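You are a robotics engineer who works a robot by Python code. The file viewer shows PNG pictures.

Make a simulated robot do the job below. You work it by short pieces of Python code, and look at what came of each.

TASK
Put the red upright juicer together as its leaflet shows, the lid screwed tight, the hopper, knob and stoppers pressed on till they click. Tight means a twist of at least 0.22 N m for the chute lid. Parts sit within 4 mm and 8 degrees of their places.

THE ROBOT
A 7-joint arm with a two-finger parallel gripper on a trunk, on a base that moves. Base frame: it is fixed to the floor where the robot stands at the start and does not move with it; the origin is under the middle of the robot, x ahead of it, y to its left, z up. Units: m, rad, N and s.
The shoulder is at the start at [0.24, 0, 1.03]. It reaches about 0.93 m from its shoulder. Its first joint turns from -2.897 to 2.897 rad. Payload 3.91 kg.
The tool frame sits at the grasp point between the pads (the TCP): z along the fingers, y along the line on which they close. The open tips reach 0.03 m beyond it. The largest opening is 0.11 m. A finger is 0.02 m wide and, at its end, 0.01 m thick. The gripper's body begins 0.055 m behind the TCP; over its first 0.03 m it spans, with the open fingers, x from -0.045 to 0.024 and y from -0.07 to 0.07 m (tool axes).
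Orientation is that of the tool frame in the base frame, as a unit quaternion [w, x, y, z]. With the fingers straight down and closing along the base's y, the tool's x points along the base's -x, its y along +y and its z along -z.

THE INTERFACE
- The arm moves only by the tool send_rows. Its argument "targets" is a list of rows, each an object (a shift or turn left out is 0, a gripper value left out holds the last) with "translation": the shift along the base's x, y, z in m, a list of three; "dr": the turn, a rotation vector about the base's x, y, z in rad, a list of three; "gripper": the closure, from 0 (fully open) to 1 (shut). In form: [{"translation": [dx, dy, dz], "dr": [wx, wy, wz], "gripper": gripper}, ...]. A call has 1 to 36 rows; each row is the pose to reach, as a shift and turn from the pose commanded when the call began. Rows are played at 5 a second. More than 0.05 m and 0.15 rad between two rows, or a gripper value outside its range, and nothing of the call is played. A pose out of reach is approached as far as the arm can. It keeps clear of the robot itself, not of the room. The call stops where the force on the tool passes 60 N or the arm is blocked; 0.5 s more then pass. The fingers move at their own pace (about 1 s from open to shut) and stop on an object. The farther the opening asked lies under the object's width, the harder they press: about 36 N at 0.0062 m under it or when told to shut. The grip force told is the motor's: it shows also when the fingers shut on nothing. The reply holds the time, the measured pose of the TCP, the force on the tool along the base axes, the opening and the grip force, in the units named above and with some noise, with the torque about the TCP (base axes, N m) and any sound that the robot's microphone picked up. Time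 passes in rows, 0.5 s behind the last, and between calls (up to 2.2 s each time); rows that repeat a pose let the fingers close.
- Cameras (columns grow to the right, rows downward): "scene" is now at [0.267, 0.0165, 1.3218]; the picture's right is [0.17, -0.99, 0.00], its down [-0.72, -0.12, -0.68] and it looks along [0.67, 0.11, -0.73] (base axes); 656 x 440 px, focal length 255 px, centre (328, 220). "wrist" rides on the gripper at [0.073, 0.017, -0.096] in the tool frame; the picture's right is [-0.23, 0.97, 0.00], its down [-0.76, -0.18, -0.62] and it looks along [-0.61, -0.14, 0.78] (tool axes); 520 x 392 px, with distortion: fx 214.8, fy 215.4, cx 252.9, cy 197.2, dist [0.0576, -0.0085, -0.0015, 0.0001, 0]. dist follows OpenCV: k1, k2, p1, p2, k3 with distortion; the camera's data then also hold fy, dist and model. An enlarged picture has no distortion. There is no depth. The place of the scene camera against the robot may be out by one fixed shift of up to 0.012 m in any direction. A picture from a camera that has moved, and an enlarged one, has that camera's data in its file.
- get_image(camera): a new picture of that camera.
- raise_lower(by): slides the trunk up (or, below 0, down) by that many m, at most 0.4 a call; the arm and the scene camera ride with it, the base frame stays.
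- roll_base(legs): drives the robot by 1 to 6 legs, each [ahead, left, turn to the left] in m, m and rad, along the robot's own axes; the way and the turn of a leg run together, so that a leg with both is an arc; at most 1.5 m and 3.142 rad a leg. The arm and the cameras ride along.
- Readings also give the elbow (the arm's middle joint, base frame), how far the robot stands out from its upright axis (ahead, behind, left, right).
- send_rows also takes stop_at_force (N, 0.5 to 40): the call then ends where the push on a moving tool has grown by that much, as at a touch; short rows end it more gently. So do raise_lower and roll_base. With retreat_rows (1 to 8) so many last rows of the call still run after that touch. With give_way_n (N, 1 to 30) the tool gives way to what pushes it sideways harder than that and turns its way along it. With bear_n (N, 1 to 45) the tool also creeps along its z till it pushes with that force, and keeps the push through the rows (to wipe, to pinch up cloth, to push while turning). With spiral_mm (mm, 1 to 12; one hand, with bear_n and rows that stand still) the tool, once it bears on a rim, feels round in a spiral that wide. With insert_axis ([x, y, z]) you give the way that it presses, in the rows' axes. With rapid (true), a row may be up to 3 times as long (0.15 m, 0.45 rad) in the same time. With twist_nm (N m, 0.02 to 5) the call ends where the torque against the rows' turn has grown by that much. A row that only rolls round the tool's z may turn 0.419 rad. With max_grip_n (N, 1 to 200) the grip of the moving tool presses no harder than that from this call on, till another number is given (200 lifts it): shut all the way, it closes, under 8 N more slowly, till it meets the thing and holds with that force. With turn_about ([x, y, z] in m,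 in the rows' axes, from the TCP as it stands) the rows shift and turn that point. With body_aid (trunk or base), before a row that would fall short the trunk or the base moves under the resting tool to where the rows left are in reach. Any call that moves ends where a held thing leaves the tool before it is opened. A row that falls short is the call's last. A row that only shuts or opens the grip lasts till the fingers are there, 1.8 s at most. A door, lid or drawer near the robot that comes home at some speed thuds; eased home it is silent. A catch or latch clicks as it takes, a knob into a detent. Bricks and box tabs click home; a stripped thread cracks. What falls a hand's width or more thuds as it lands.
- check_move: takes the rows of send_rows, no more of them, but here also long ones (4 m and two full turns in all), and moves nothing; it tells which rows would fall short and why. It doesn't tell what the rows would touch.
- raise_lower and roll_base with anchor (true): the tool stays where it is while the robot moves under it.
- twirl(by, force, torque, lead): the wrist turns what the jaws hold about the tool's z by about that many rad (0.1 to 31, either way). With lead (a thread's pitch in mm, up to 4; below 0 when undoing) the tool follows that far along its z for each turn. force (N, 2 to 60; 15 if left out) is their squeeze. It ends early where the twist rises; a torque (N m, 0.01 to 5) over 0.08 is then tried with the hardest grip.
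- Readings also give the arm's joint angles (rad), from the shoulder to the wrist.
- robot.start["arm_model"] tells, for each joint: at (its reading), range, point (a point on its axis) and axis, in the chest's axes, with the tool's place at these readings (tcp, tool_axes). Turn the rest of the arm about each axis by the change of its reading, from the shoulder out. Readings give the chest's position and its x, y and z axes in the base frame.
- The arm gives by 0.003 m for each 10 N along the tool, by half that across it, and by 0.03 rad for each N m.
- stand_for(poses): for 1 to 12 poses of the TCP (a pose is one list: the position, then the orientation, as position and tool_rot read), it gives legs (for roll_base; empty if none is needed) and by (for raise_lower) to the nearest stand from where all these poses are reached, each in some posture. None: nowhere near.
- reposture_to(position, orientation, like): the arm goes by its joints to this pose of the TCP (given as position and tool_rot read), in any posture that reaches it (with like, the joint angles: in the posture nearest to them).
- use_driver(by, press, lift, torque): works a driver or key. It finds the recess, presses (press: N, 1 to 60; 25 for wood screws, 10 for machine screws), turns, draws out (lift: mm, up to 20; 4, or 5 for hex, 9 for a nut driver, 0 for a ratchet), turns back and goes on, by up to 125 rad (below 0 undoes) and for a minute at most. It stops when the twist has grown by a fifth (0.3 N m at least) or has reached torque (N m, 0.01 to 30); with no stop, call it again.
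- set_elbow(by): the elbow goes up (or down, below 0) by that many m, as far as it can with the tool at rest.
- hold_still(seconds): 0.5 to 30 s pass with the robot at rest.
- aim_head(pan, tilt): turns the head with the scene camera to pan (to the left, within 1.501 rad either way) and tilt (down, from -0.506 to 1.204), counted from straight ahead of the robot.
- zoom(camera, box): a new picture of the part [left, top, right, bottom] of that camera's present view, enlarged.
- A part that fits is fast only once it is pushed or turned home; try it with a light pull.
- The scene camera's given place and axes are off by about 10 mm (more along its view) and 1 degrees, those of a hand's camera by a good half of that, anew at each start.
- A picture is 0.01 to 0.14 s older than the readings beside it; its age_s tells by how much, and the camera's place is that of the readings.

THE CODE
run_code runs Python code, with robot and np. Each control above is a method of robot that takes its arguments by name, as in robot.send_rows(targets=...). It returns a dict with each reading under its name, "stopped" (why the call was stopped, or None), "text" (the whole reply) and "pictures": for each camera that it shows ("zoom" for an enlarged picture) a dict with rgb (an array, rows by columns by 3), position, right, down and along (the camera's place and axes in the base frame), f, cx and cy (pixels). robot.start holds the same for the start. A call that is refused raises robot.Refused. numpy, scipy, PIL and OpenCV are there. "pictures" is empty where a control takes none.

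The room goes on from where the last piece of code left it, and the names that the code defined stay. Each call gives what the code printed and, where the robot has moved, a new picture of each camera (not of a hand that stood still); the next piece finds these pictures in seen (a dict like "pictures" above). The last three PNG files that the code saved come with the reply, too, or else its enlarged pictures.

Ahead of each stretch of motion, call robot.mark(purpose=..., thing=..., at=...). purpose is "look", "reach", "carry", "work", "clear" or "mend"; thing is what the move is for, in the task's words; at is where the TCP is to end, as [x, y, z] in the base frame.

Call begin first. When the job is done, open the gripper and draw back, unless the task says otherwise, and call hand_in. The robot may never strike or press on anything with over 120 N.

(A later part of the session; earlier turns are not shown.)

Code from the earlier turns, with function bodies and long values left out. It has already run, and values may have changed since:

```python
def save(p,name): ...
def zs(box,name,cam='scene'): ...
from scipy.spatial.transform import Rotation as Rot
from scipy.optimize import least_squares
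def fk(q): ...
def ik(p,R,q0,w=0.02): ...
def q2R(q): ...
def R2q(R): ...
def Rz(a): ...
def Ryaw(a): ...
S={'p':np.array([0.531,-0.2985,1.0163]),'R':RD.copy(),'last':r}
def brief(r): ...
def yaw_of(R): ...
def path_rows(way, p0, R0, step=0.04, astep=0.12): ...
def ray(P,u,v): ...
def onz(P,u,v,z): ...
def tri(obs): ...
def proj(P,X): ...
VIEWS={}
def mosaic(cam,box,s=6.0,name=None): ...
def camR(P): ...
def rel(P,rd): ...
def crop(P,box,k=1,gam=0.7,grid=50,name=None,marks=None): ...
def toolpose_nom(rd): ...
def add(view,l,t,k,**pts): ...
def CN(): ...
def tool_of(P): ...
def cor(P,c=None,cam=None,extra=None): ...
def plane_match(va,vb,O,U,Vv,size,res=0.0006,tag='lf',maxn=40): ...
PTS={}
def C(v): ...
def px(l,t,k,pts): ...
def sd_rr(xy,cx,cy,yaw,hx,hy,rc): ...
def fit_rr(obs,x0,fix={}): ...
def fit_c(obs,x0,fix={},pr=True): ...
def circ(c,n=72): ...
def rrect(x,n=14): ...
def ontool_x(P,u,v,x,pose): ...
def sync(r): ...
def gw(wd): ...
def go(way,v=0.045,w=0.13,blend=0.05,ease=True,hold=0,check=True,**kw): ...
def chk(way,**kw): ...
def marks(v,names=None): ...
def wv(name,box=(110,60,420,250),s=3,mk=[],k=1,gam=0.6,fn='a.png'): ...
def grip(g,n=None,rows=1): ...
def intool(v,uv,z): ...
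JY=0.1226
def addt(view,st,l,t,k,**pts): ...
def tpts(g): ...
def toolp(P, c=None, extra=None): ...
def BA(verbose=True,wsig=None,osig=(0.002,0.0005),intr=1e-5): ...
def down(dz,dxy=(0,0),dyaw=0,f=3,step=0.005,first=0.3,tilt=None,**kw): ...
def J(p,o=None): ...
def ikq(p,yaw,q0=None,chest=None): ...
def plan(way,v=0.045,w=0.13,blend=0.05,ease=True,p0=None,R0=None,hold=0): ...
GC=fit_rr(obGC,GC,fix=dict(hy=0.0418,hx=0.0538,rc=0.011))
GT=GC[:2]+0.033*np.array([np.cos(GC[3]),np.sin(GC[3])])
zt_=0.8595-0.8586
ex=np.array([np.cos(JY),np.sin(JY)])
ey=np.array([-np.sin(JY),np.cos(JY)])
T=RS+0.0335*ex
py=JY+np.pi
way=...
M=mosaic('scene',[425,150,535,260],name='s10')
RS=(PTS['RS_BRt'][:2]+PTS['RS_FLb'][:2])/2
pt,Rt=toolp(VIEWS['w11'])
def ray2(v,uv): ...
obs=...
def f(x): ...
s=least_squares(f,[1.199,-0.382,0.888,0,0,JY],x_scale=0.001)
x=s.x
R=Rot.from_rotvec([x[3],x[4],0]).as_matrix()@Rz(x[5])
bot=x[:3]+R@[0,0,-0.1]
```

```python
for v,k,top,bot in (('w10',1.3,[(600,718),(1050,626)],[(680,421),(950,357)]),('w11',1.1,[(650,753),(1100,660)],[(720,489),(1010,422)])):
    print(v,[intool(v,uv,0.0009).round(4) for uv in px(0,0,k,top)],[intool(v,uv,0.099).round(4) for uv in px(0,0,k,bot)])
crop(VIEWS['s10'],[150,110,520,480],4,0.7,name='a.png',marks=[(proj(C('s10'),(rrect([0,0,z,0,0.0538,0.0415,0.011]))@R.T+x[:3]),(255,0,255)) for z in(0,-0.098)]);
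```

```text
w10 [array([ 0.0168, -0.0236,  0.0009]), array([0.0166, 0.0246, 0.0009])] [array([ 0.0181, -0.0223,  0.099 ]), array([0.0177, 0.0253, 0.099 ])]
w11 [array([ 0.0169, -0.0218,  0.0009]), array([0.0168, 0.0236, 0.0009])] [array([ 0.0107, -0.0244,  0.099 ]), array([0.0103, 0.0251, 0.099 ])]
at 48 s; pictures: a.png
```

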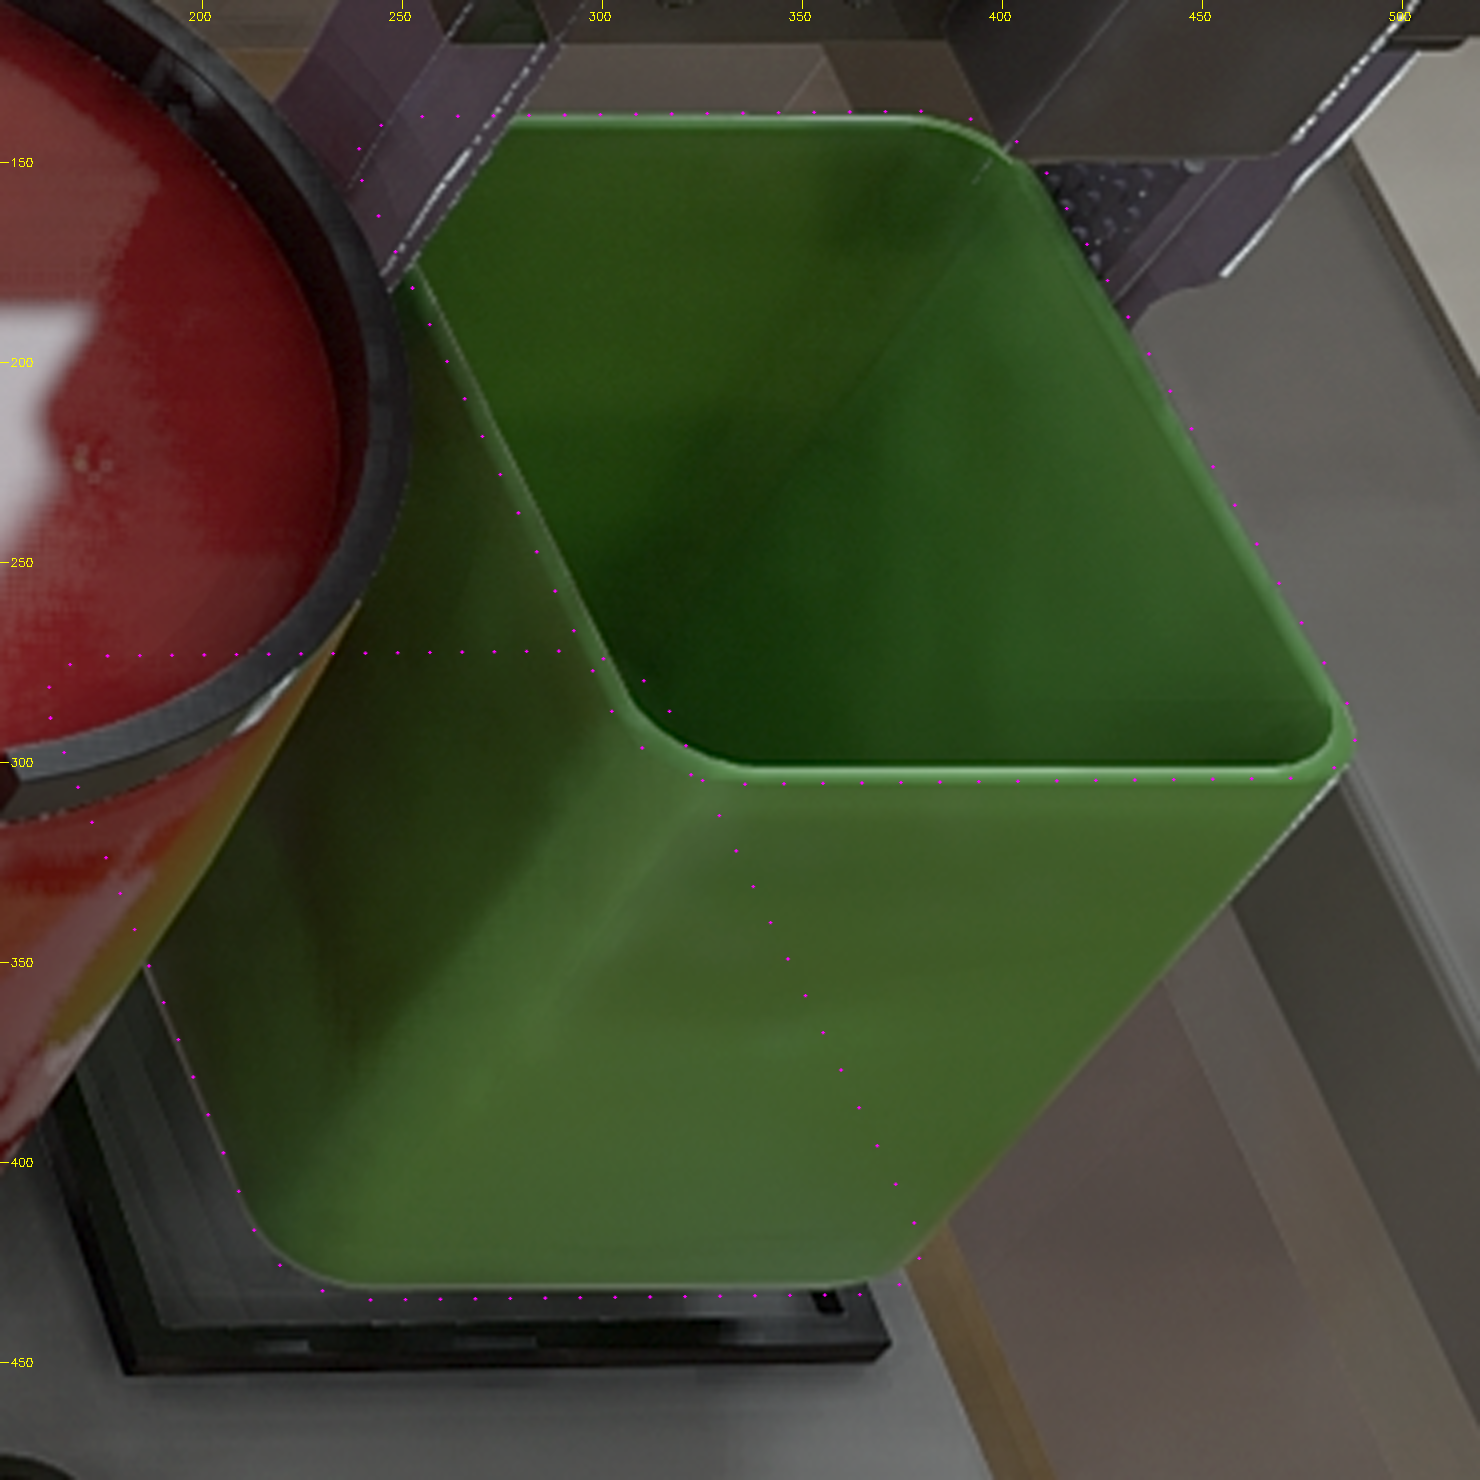

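```python
rv=-0.075*np.r_[ey,0]+np.array([-0.005,0,0.003])
r=down(0.007,(0.0028,0.0015),0,f=0,step=0.0024,first=1.0,tilt=rv)
M=mosaic('scene',[425,150,535,260],name='s11');W=mosaic('wrist',[150,50,370,200],s=5,name='w12')
crop(M,[150,110,520,480],4,0.7,name='a.png');crop(W,[0,0,1200,800],1.5,0.6,name='b.png',marks=marks('w12'));
```

```text
t 48.6 TCP [ 1.235  -0.3769  0.8806] yaw -3.019 z [0.0715 0.0039] F [-0.6, 0.0, -2.4] T [-0.01, -0.01, -0.01] w 0.0847 ff 28.3 stop: None
  q [0.112, 1.604, 1.88, 1.038, 1.45, 1.297, -1.267] elb [1.0374, -0.0756, 1.1652] chest [0.5832, -0.0007, 1.1657]
  >> joints allow a turn about the tool's z of: [4.189, -1.745]
at 49 s; pictures: scene, wrist, a.png, b.png
```

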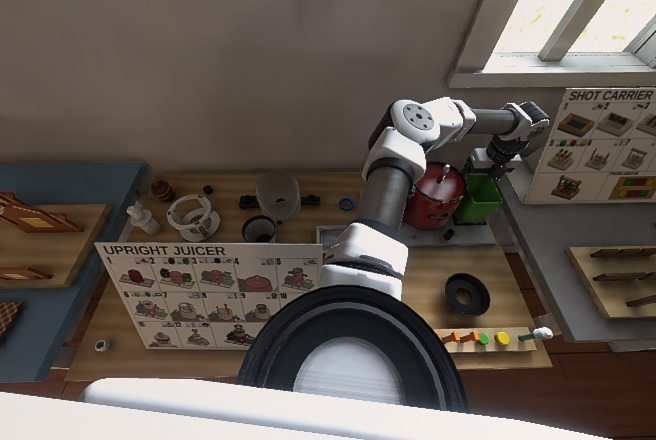

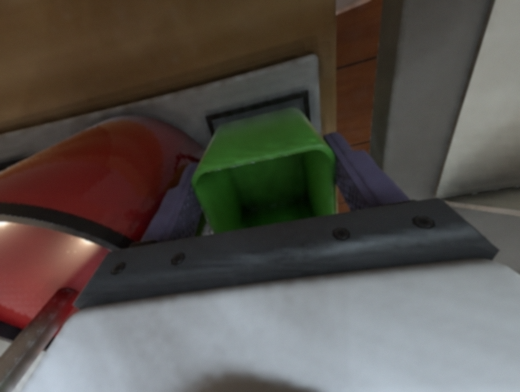

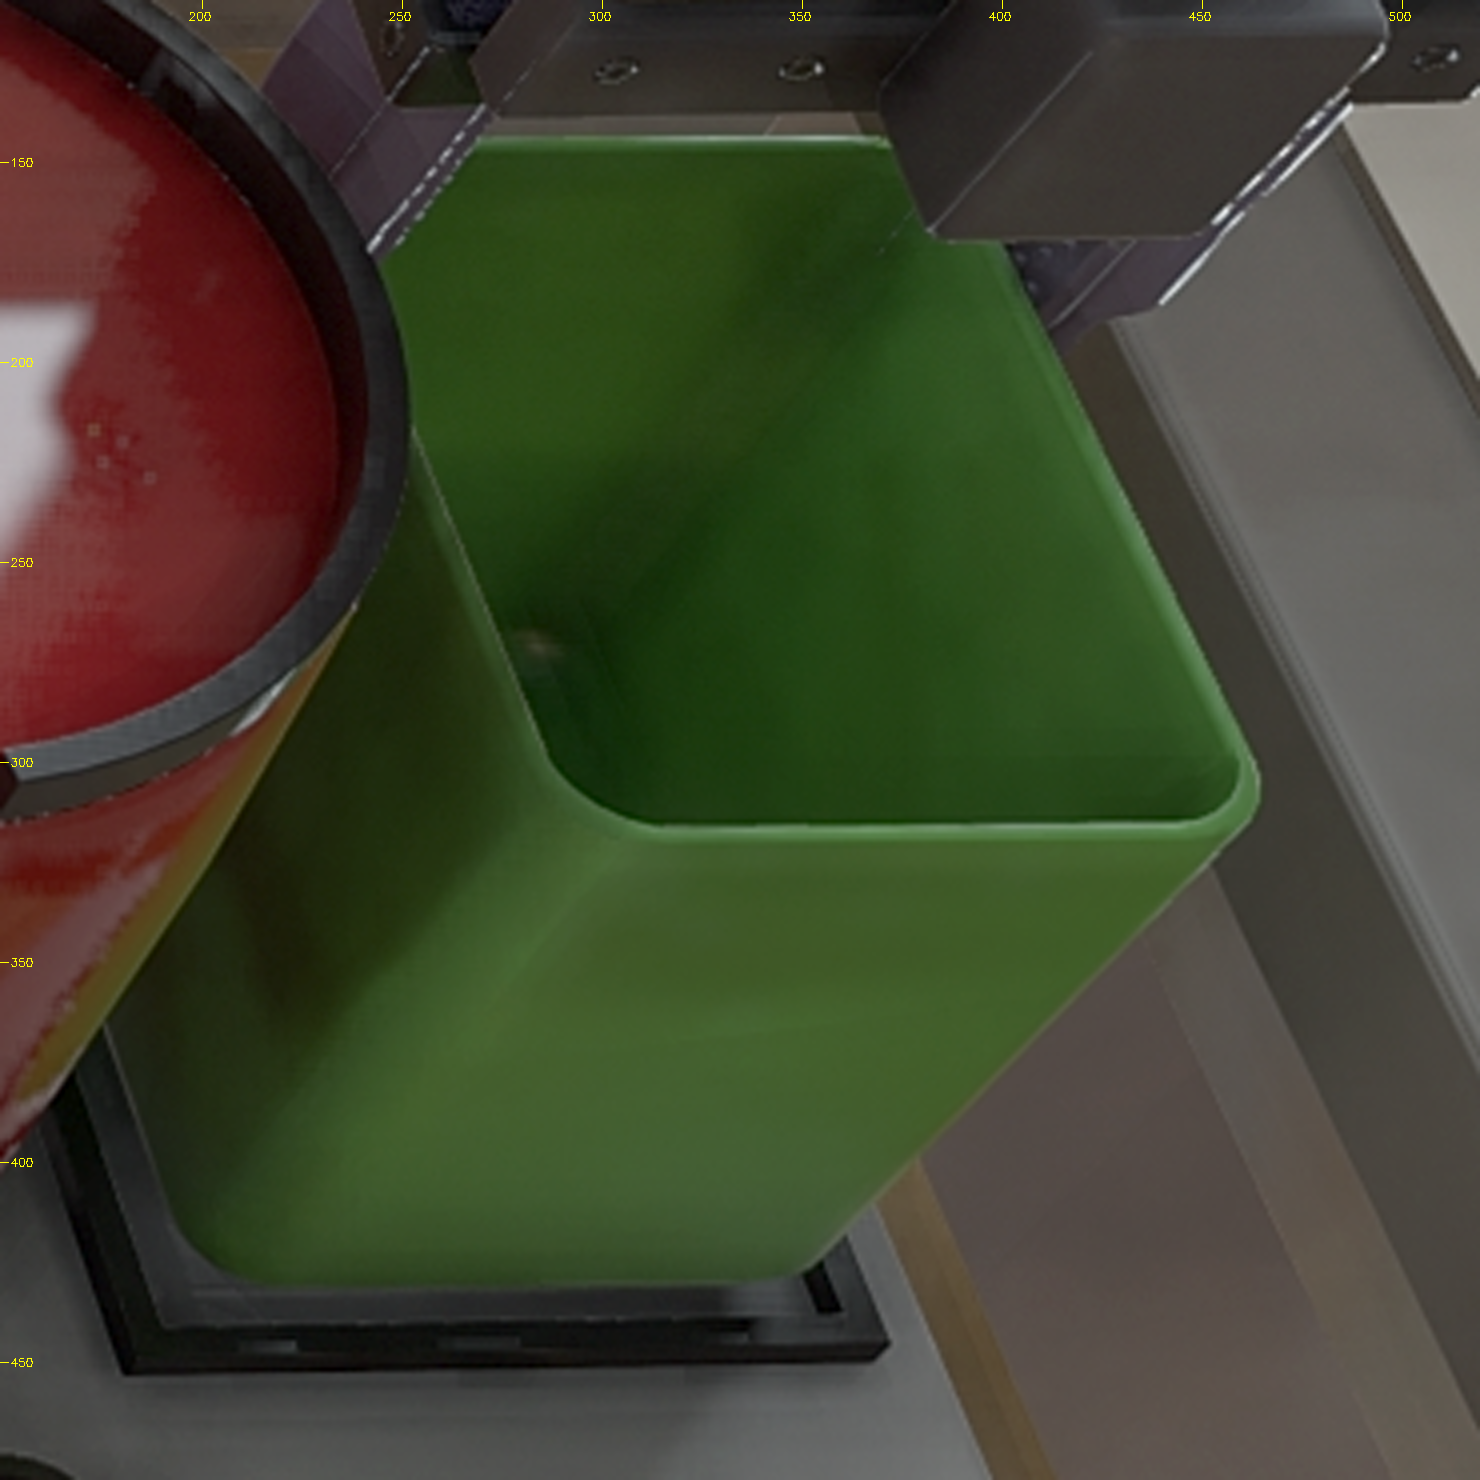

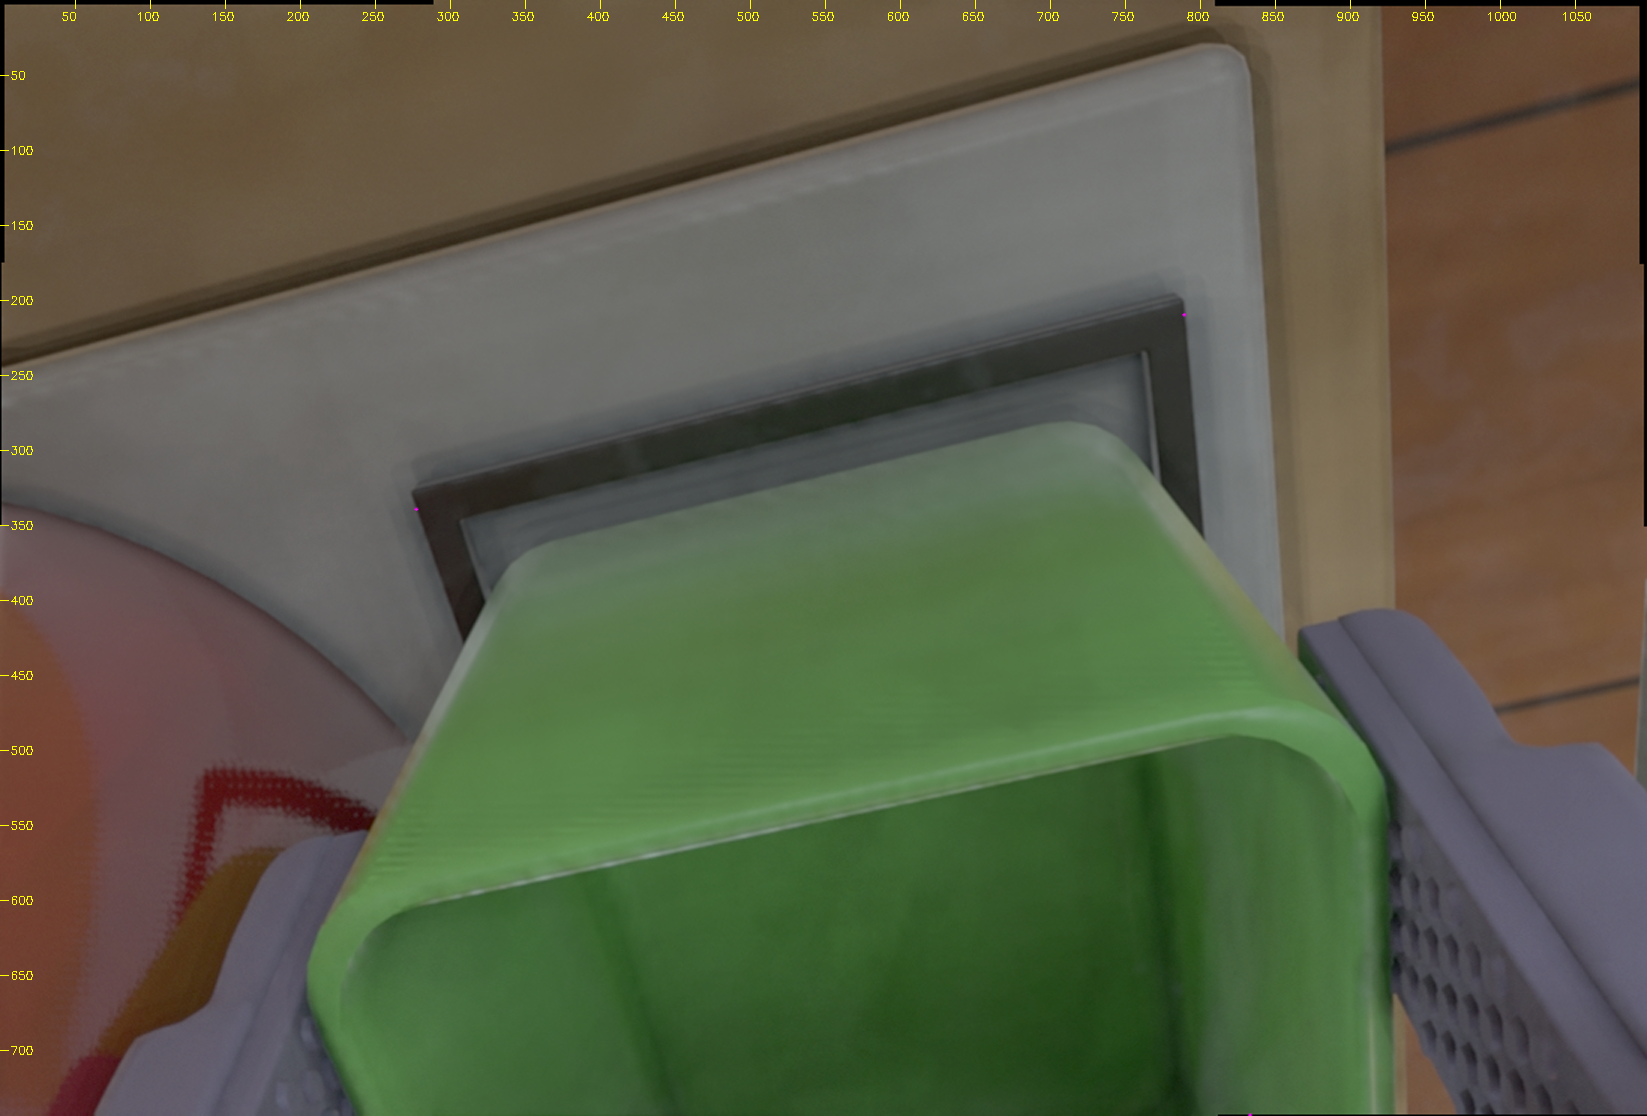

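```python
zr=PTS['LS_BLt'][2];zb=zr+0.0035
print('inner',[J(onz(C('s11'),*uv,zr),RS).round(1) for uv in px(150,110,4,[(165,1326),(845,1313)])])
print('cup',[J(onz(C('s11'),*uv,zb),RS).round(1) for uv in px(150,110,4,[(108,1030),(170,1200),(300,1286),(720,1282),(815,1262)])])
print('black seated',[J(onz(C('s7'),*uv,0.7735)).round(1) for uv in px(100,100,3,[(105,310),(153,700),(250,776),(560,771),(625,758)])])
P=C('w12')
print('w inner',[J(onz(P,*uv,zr),RS).round(1) for uv in px(0,0,1.5,[(459,519),(1148,349)])],'cup',[J(onz(P,*uv,zb),RS).round(1) for uv in px(0,0,1.5,[(600,530),(1000,432),(505,575),(1125,452)])])
```

```text
inner [array([-55.6,  43.5]), array([-55.3, -44.6])]
cup [array([-12.1,  39.8]), array([-38.7,  39.4]), array([-52. ,  26.5]), array([-52.5, -27.6]), array([-49.7, -40.9])]
black seated [array([47.4, 40.2]), array([-36.6,  40.7]), array([-52.3,  25.8]), array([-52.3, -27.4]), array([-49.9, -38.9])]
w inner [array([57.7, 43.6]), array([ 57.8, -44.1])] cup [array([53.1, 25.8]), array([ 53.3, -25.1]), array([50.4, 39.3]), array([ 47.5, -39.6])]
at 49 s; pictures: none, as the robot has not moved
```

```python
r=down(0.010,(0.0005,0.0005),0,f=5,step=0.0025)
M=mosaic('scene',[425,150,535,260],name='s12');crop(M,[150,110,520,480],3,0.7,name='a.png');
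```

```text
t 50.1 TCP [ 1.2355 -0.3763  0.8735] yaw -3.020 z [0.0714 0.0007] F [0.3, -0.3, 0.5] T [-0.06, -0.03, -0.01] w 0.0847 ff 28.2 stop: stopped in row 4: the force on the tool changed by as much as was asked; the commanded pose now lies on the row's line, as far along as the tool got
  q [0.115, 1.592, 1.883, 1.028, 1.454, 1.286, -1.26] elb [1.0391, -0.0772, 1.1605] chest [0.583, -0.0006, 1.1657]
  >> joints allow a turn about the tool's z of: [4.189, -1.745]
  >> stopped in row 4: the force on the tool changed by as much as was asked; the commanded pose now lies on the row's line, as far along as the tool got
at 50 s; pictures: scene, wrist, a.png
```

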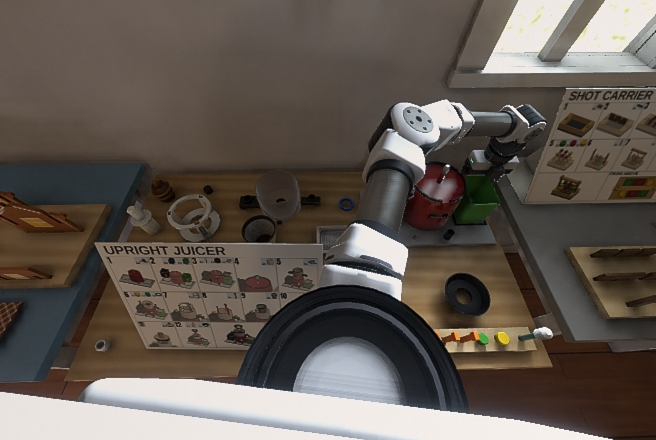

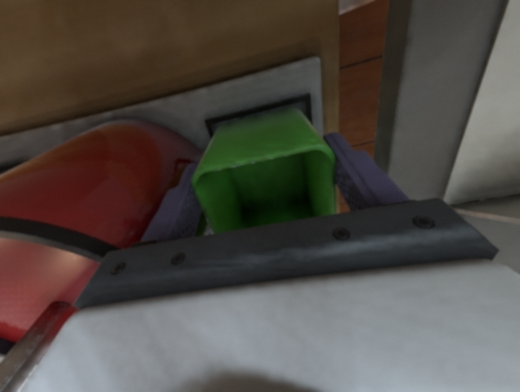

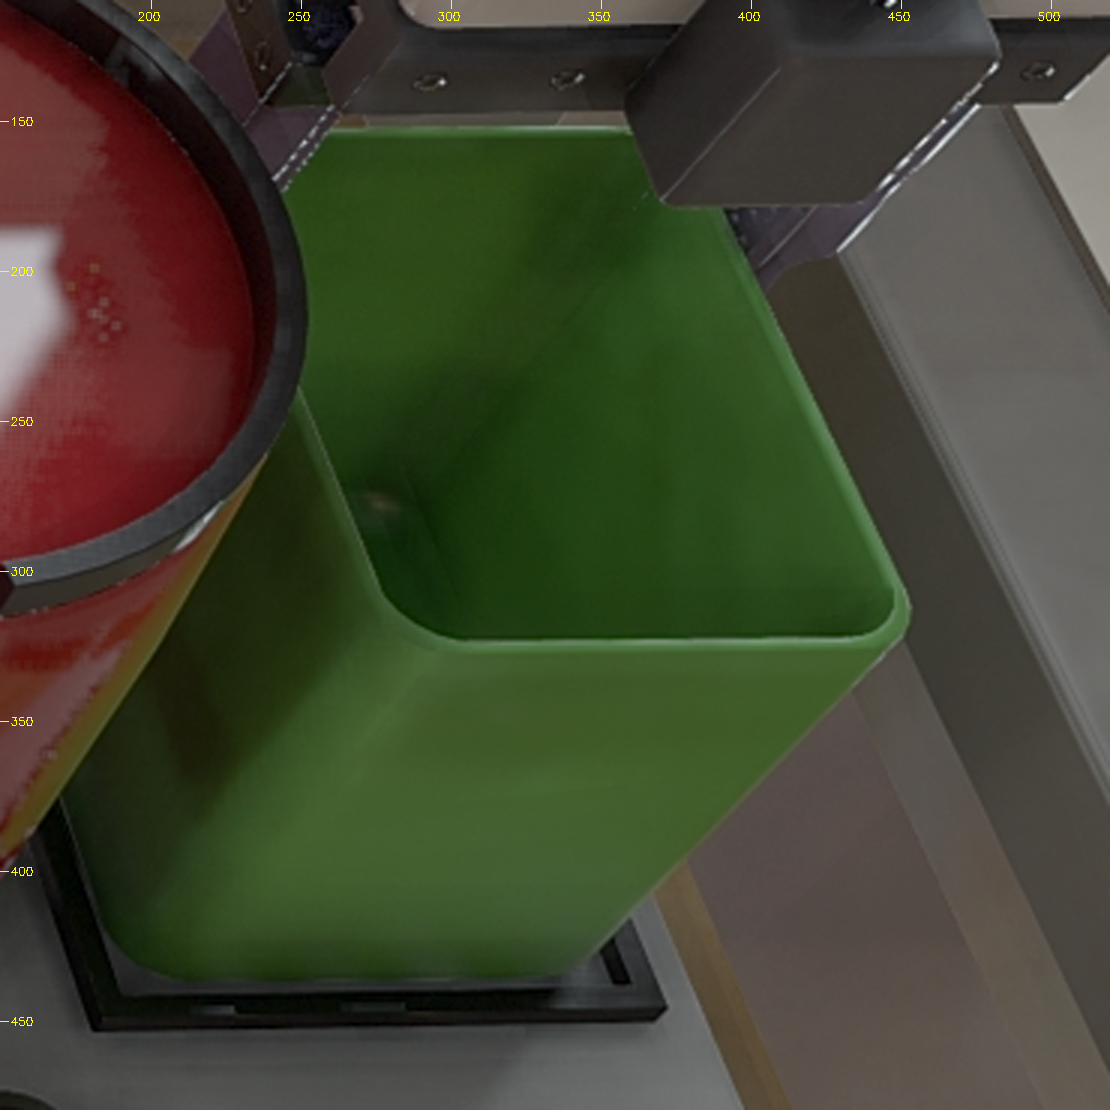

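```python
print('hole',onz(C('s3'),*px(0,0,1.45,[(879,1074)])[0],PTS['rackFR'][2]),PTS['brush'])
robot.mark(purpose='clear',thing='green cup',at=[1.233,-0.38,0.96])
r=grip(gw(0.0895))
B=PTS['brush'];p=S['p']
way=[(p+[-0.003,-0.001,0.05],S['R'],None),(p+[-0.01,-0.012,0.115],S['R'],None),([1.0,-0.43,1.0],2.3,gw(0.05)),([B[0],B[1],0.925],1.7,gw(0.05))]
robot.mark(purpose='reach',thing='brush',at=[B[0],B[1],0.88])
r=go(way,blend=0.03,w=0.14)
W=wv('w13',box=(150,40,400,240),s=5,mk=[(np.array([PTS[n] for n in PTS if n[:2]!='lf']),(255,0,255))],k=1.2,gam=0.9);
M=mosaic('scene',[470,290,580,363],name='s13');crop(M,[0,0,900,900],2,0.8,name='b.png',marks=marks('s13'));
```

```text
hole [ 0.8227 -0.4398  0.7825] [ 0.8223 -0.4392  0.8723]
t 51.1 TCP [ 1.2354 -0.3766  0.8744] yaw -3.018 z [0.0718 0.0082] F [0.5, -0.5, 0.0] T [0.03, 0.02, -0.01] w 0.0896 ff 0.1 stop: None
  q [0.119, 1.593, 1.887, 1.025, 1.456, 1.292, -1.26] elb [1.0389, -0.0781, 1.1641] chest [0.5831, -0.0007, 1.1657]
  >> mean force: [0.25, -0.1, 0.21]
  >> joints allow a turn about the tool's z of: [4.189, -1.745]
t 54.6 TCP [ 0.8221 -0.4388  0.926 ] yaw 1.703 z [-0.0031 -0.0032] F [0.5, 0.0, 0.3] T [0.0, -0.02, -0.02] w 0.0505 ff 0.0 stop: None
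  q [0.304, 1.721, 1.765, 1.958, 1.503, 1.33, -0.805] elb [1.0149, -0.1446, 1.2149] chest [0.5831, -0.0006, 1.1657]
  >> joints allow a turn about the tool's z of: [3.665, -2.269]
at 55 s; pictures: scene, wrist, a.png, b.png
```

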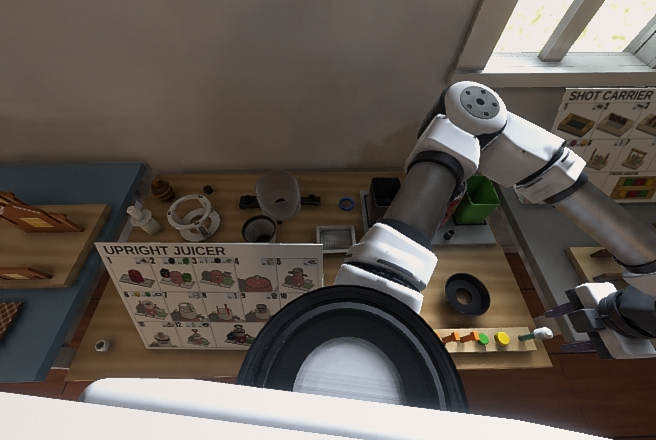

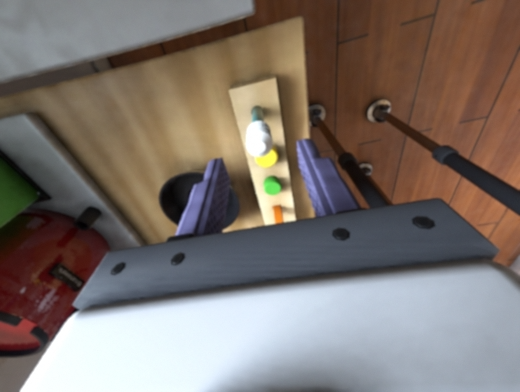

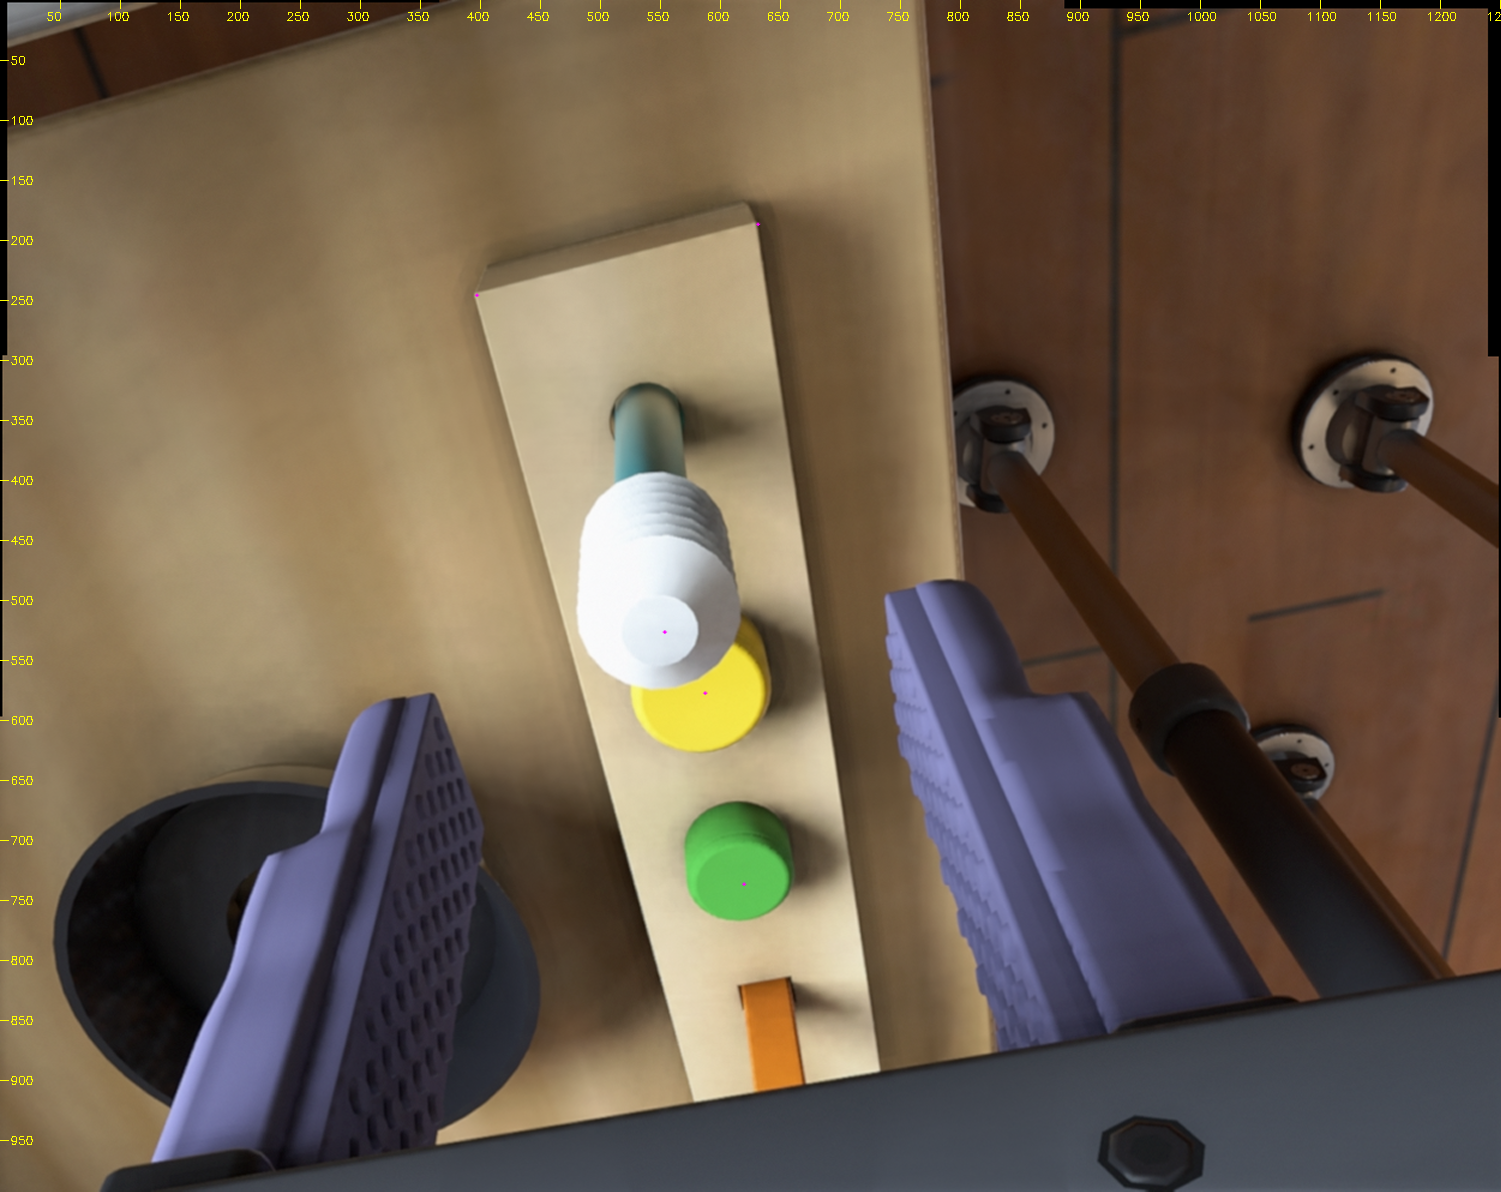

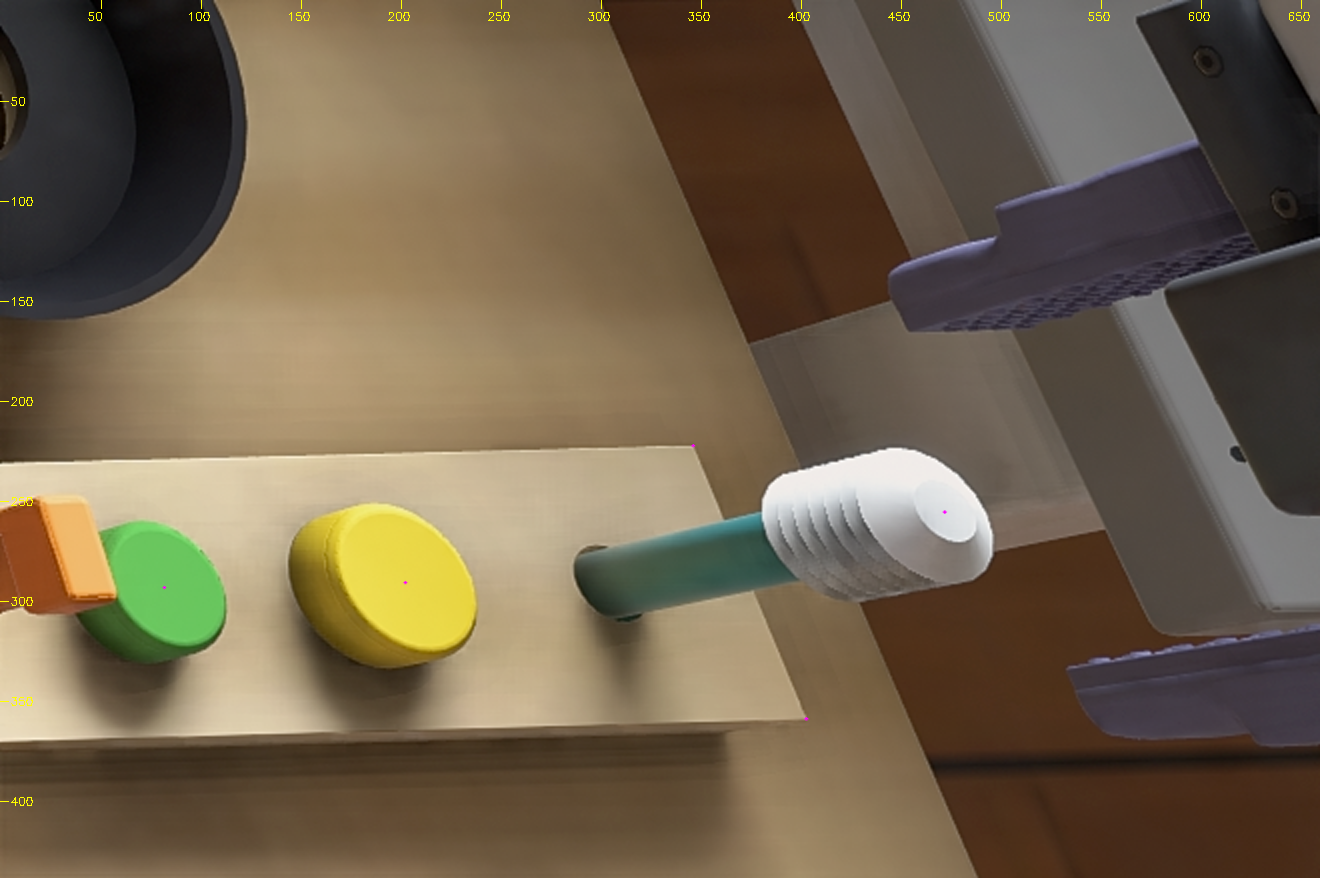

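```python
print('feet',[onz(C('w13'),*uv,0.0) for uv in px(0,0,1.2,[(1360,425),(1000,445),(1285,765)])])
b=onz(C('w13'),*px(0,0,1.2,[(659,631)])[0],0.8723);print(b)
r=go([([b[0],b[1],0.878],1.7,None)],v=0.016)
r=grip(1.0,20)
W=wv('w14',box=(180,60,360,220),s=5,k=1.2,gam=0.9);
```

```text
feet [array([ 0.2843, -0.1514,  0.    ]), array([ 0.5584, -0.1637,  0.    ]), array([0.2782, 0.1513, 0.    ])]
[ 0.823  -0.4393  0.8723]
t 56.0 TCP [ 0.8225 -0.44    0.877 ] yaw 1.697 z [ 0.0018 -0.0008] F [-0.3, -0.7, -0.1] T [0.03, 0.02, 0.01] w 0.0505 ff 0.0 stop: None
  q [0.33, 1.658, 1.854, 1.932, 1.59, 1.276, -0.812] elb [1.0116, -0.1527, 1.1881] chest [0.5831, -0.0006, 1.1657]
  >> joints allow a turn about the tool's z of: [3.665, -2.269]
t 58.0 TCP [ 0.8228 -0.44    0.8762] yaw 1.697 z [ 0.0009 -0.0018] F [-0.8, 0.4, -0.8] T [0.01, 0.01, 0.02] w 0.0196 ff 17.6 stop: None
  q [0.328, 1.66, 1.852, 1.932, 1.588, 1.276, -0.812] elb [1.0161, -0.1493, 1.1888] chest [0.5831, -0.0007, 1.1657]
  >> mean force: [-0.08, 0.01, 0.06]
  >> joints allow a turn about the tool's z of: [3.665, -2.269]
at 58 s; pictures: scene, wrist, a.png
```

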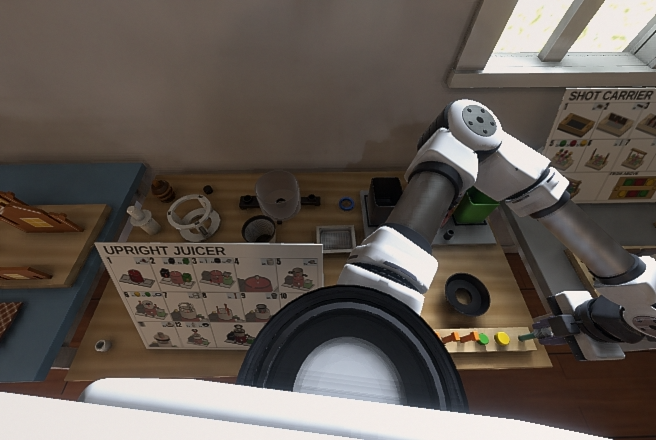

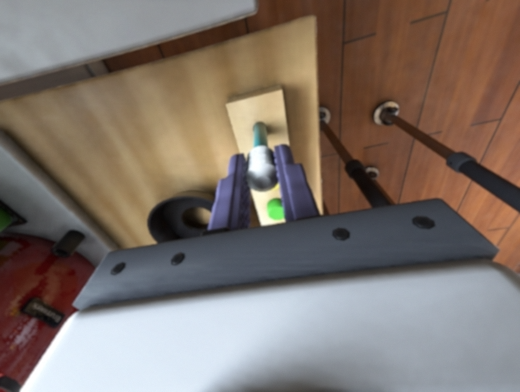

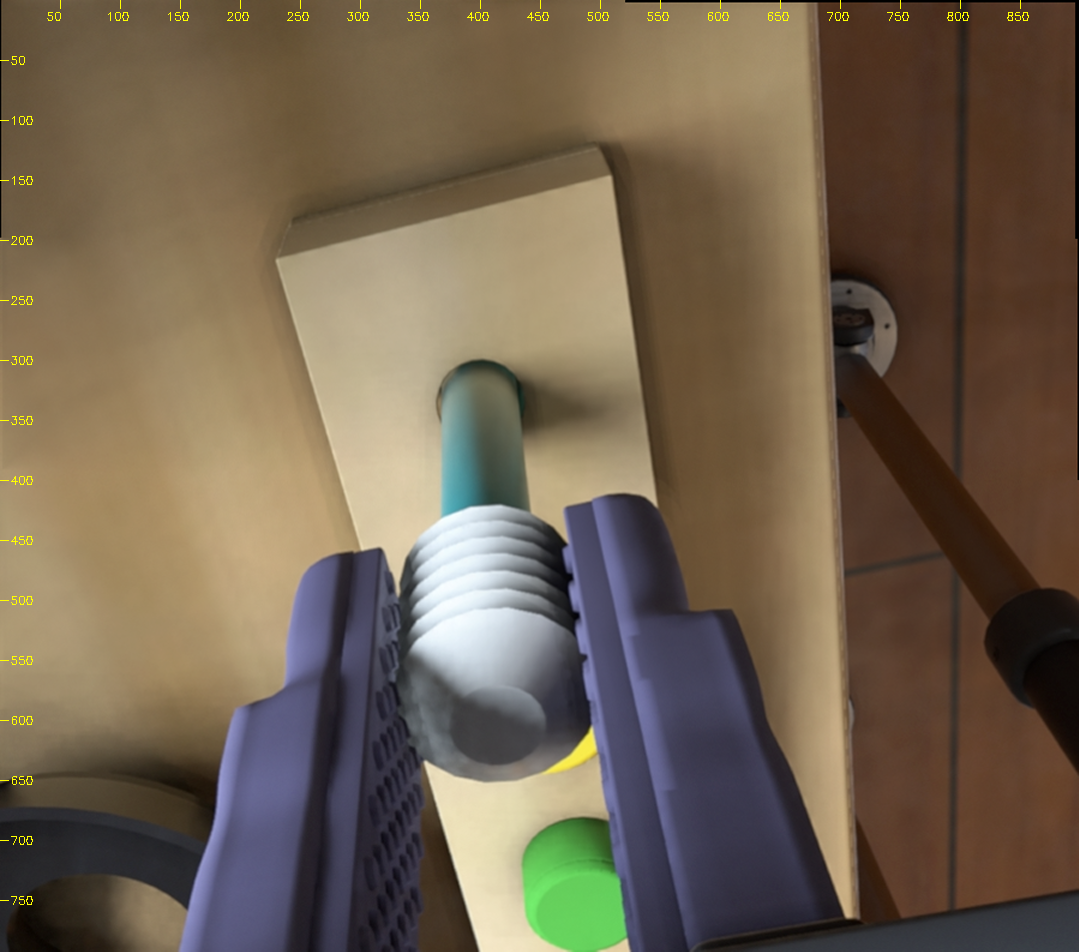

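```python
H=PTS['holder'];p=S['p']
robot.mark(purpose='carry',thing='brush',at=[H[0],H[1],0.89])
r=go([(p+[0,0,0.045],None,None),([0.87,-0.42,0.955],1.45,None),([H[0]-0.02,H[1]-0.01,0.95],0.62,None),([H[0],H[1],0.928],0.59,None)],v=0.035,blend=0.015)
def look(n,sb,wb=(190,70,340,200),ks=4,kw=1.6,gam=0.7,mk=None):
    M=mosaic('scene',list(sb),name='s%s'%n);W=mosaic('wrist',list(wb),s=6,name='w%s'%n)
    X=np.array([PTS[k] for k in PTS if k[:2]!='lf']) if mk is None else mk
    crop(M,[0,0,3000,3000],ks,gam,name='a.png',marks=[(proj(C('s%s'%n),X),(255,0,255))]);crop(W,[0,0,3000,3000],kw,gam,name='b.png',marks=[(proj(C('w%s'%n),X),(255,0,255))])
def sbox(X,w=109,h=73):
    P=cor(robot.get_image(camera='scene')['pictures']['scene'],cam='scene');u,v=proj(P,X)[0];return [u-w/2,v-h/2,u+w/2,v+h/2]
look(15,sbox([H[0],H[1],0.88],109,100),ks=2.5)
```

```text
t 60.9 TCP [ 1.0905 -0.3095  0.9282] yaw 0.594 z [ 0.0028 -0.0001] F [-0.4, 0.7, -0.1] T [0.03, -0.04, 0.0] w 0.0196 ff 17.3 stop: None
  q [-0.225, 1.682, 1.745, 1.77, 1.496, 1.377, 1.018] elb [1.0403, 0.0466, 1.2014] chest [0.5831, -0.0006, 1.1657]
  >> joints allow a turn about the tool's z of: [1.92, -4.189]
at 61 s; pictures: scene, wrist, a.png, b.png
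```

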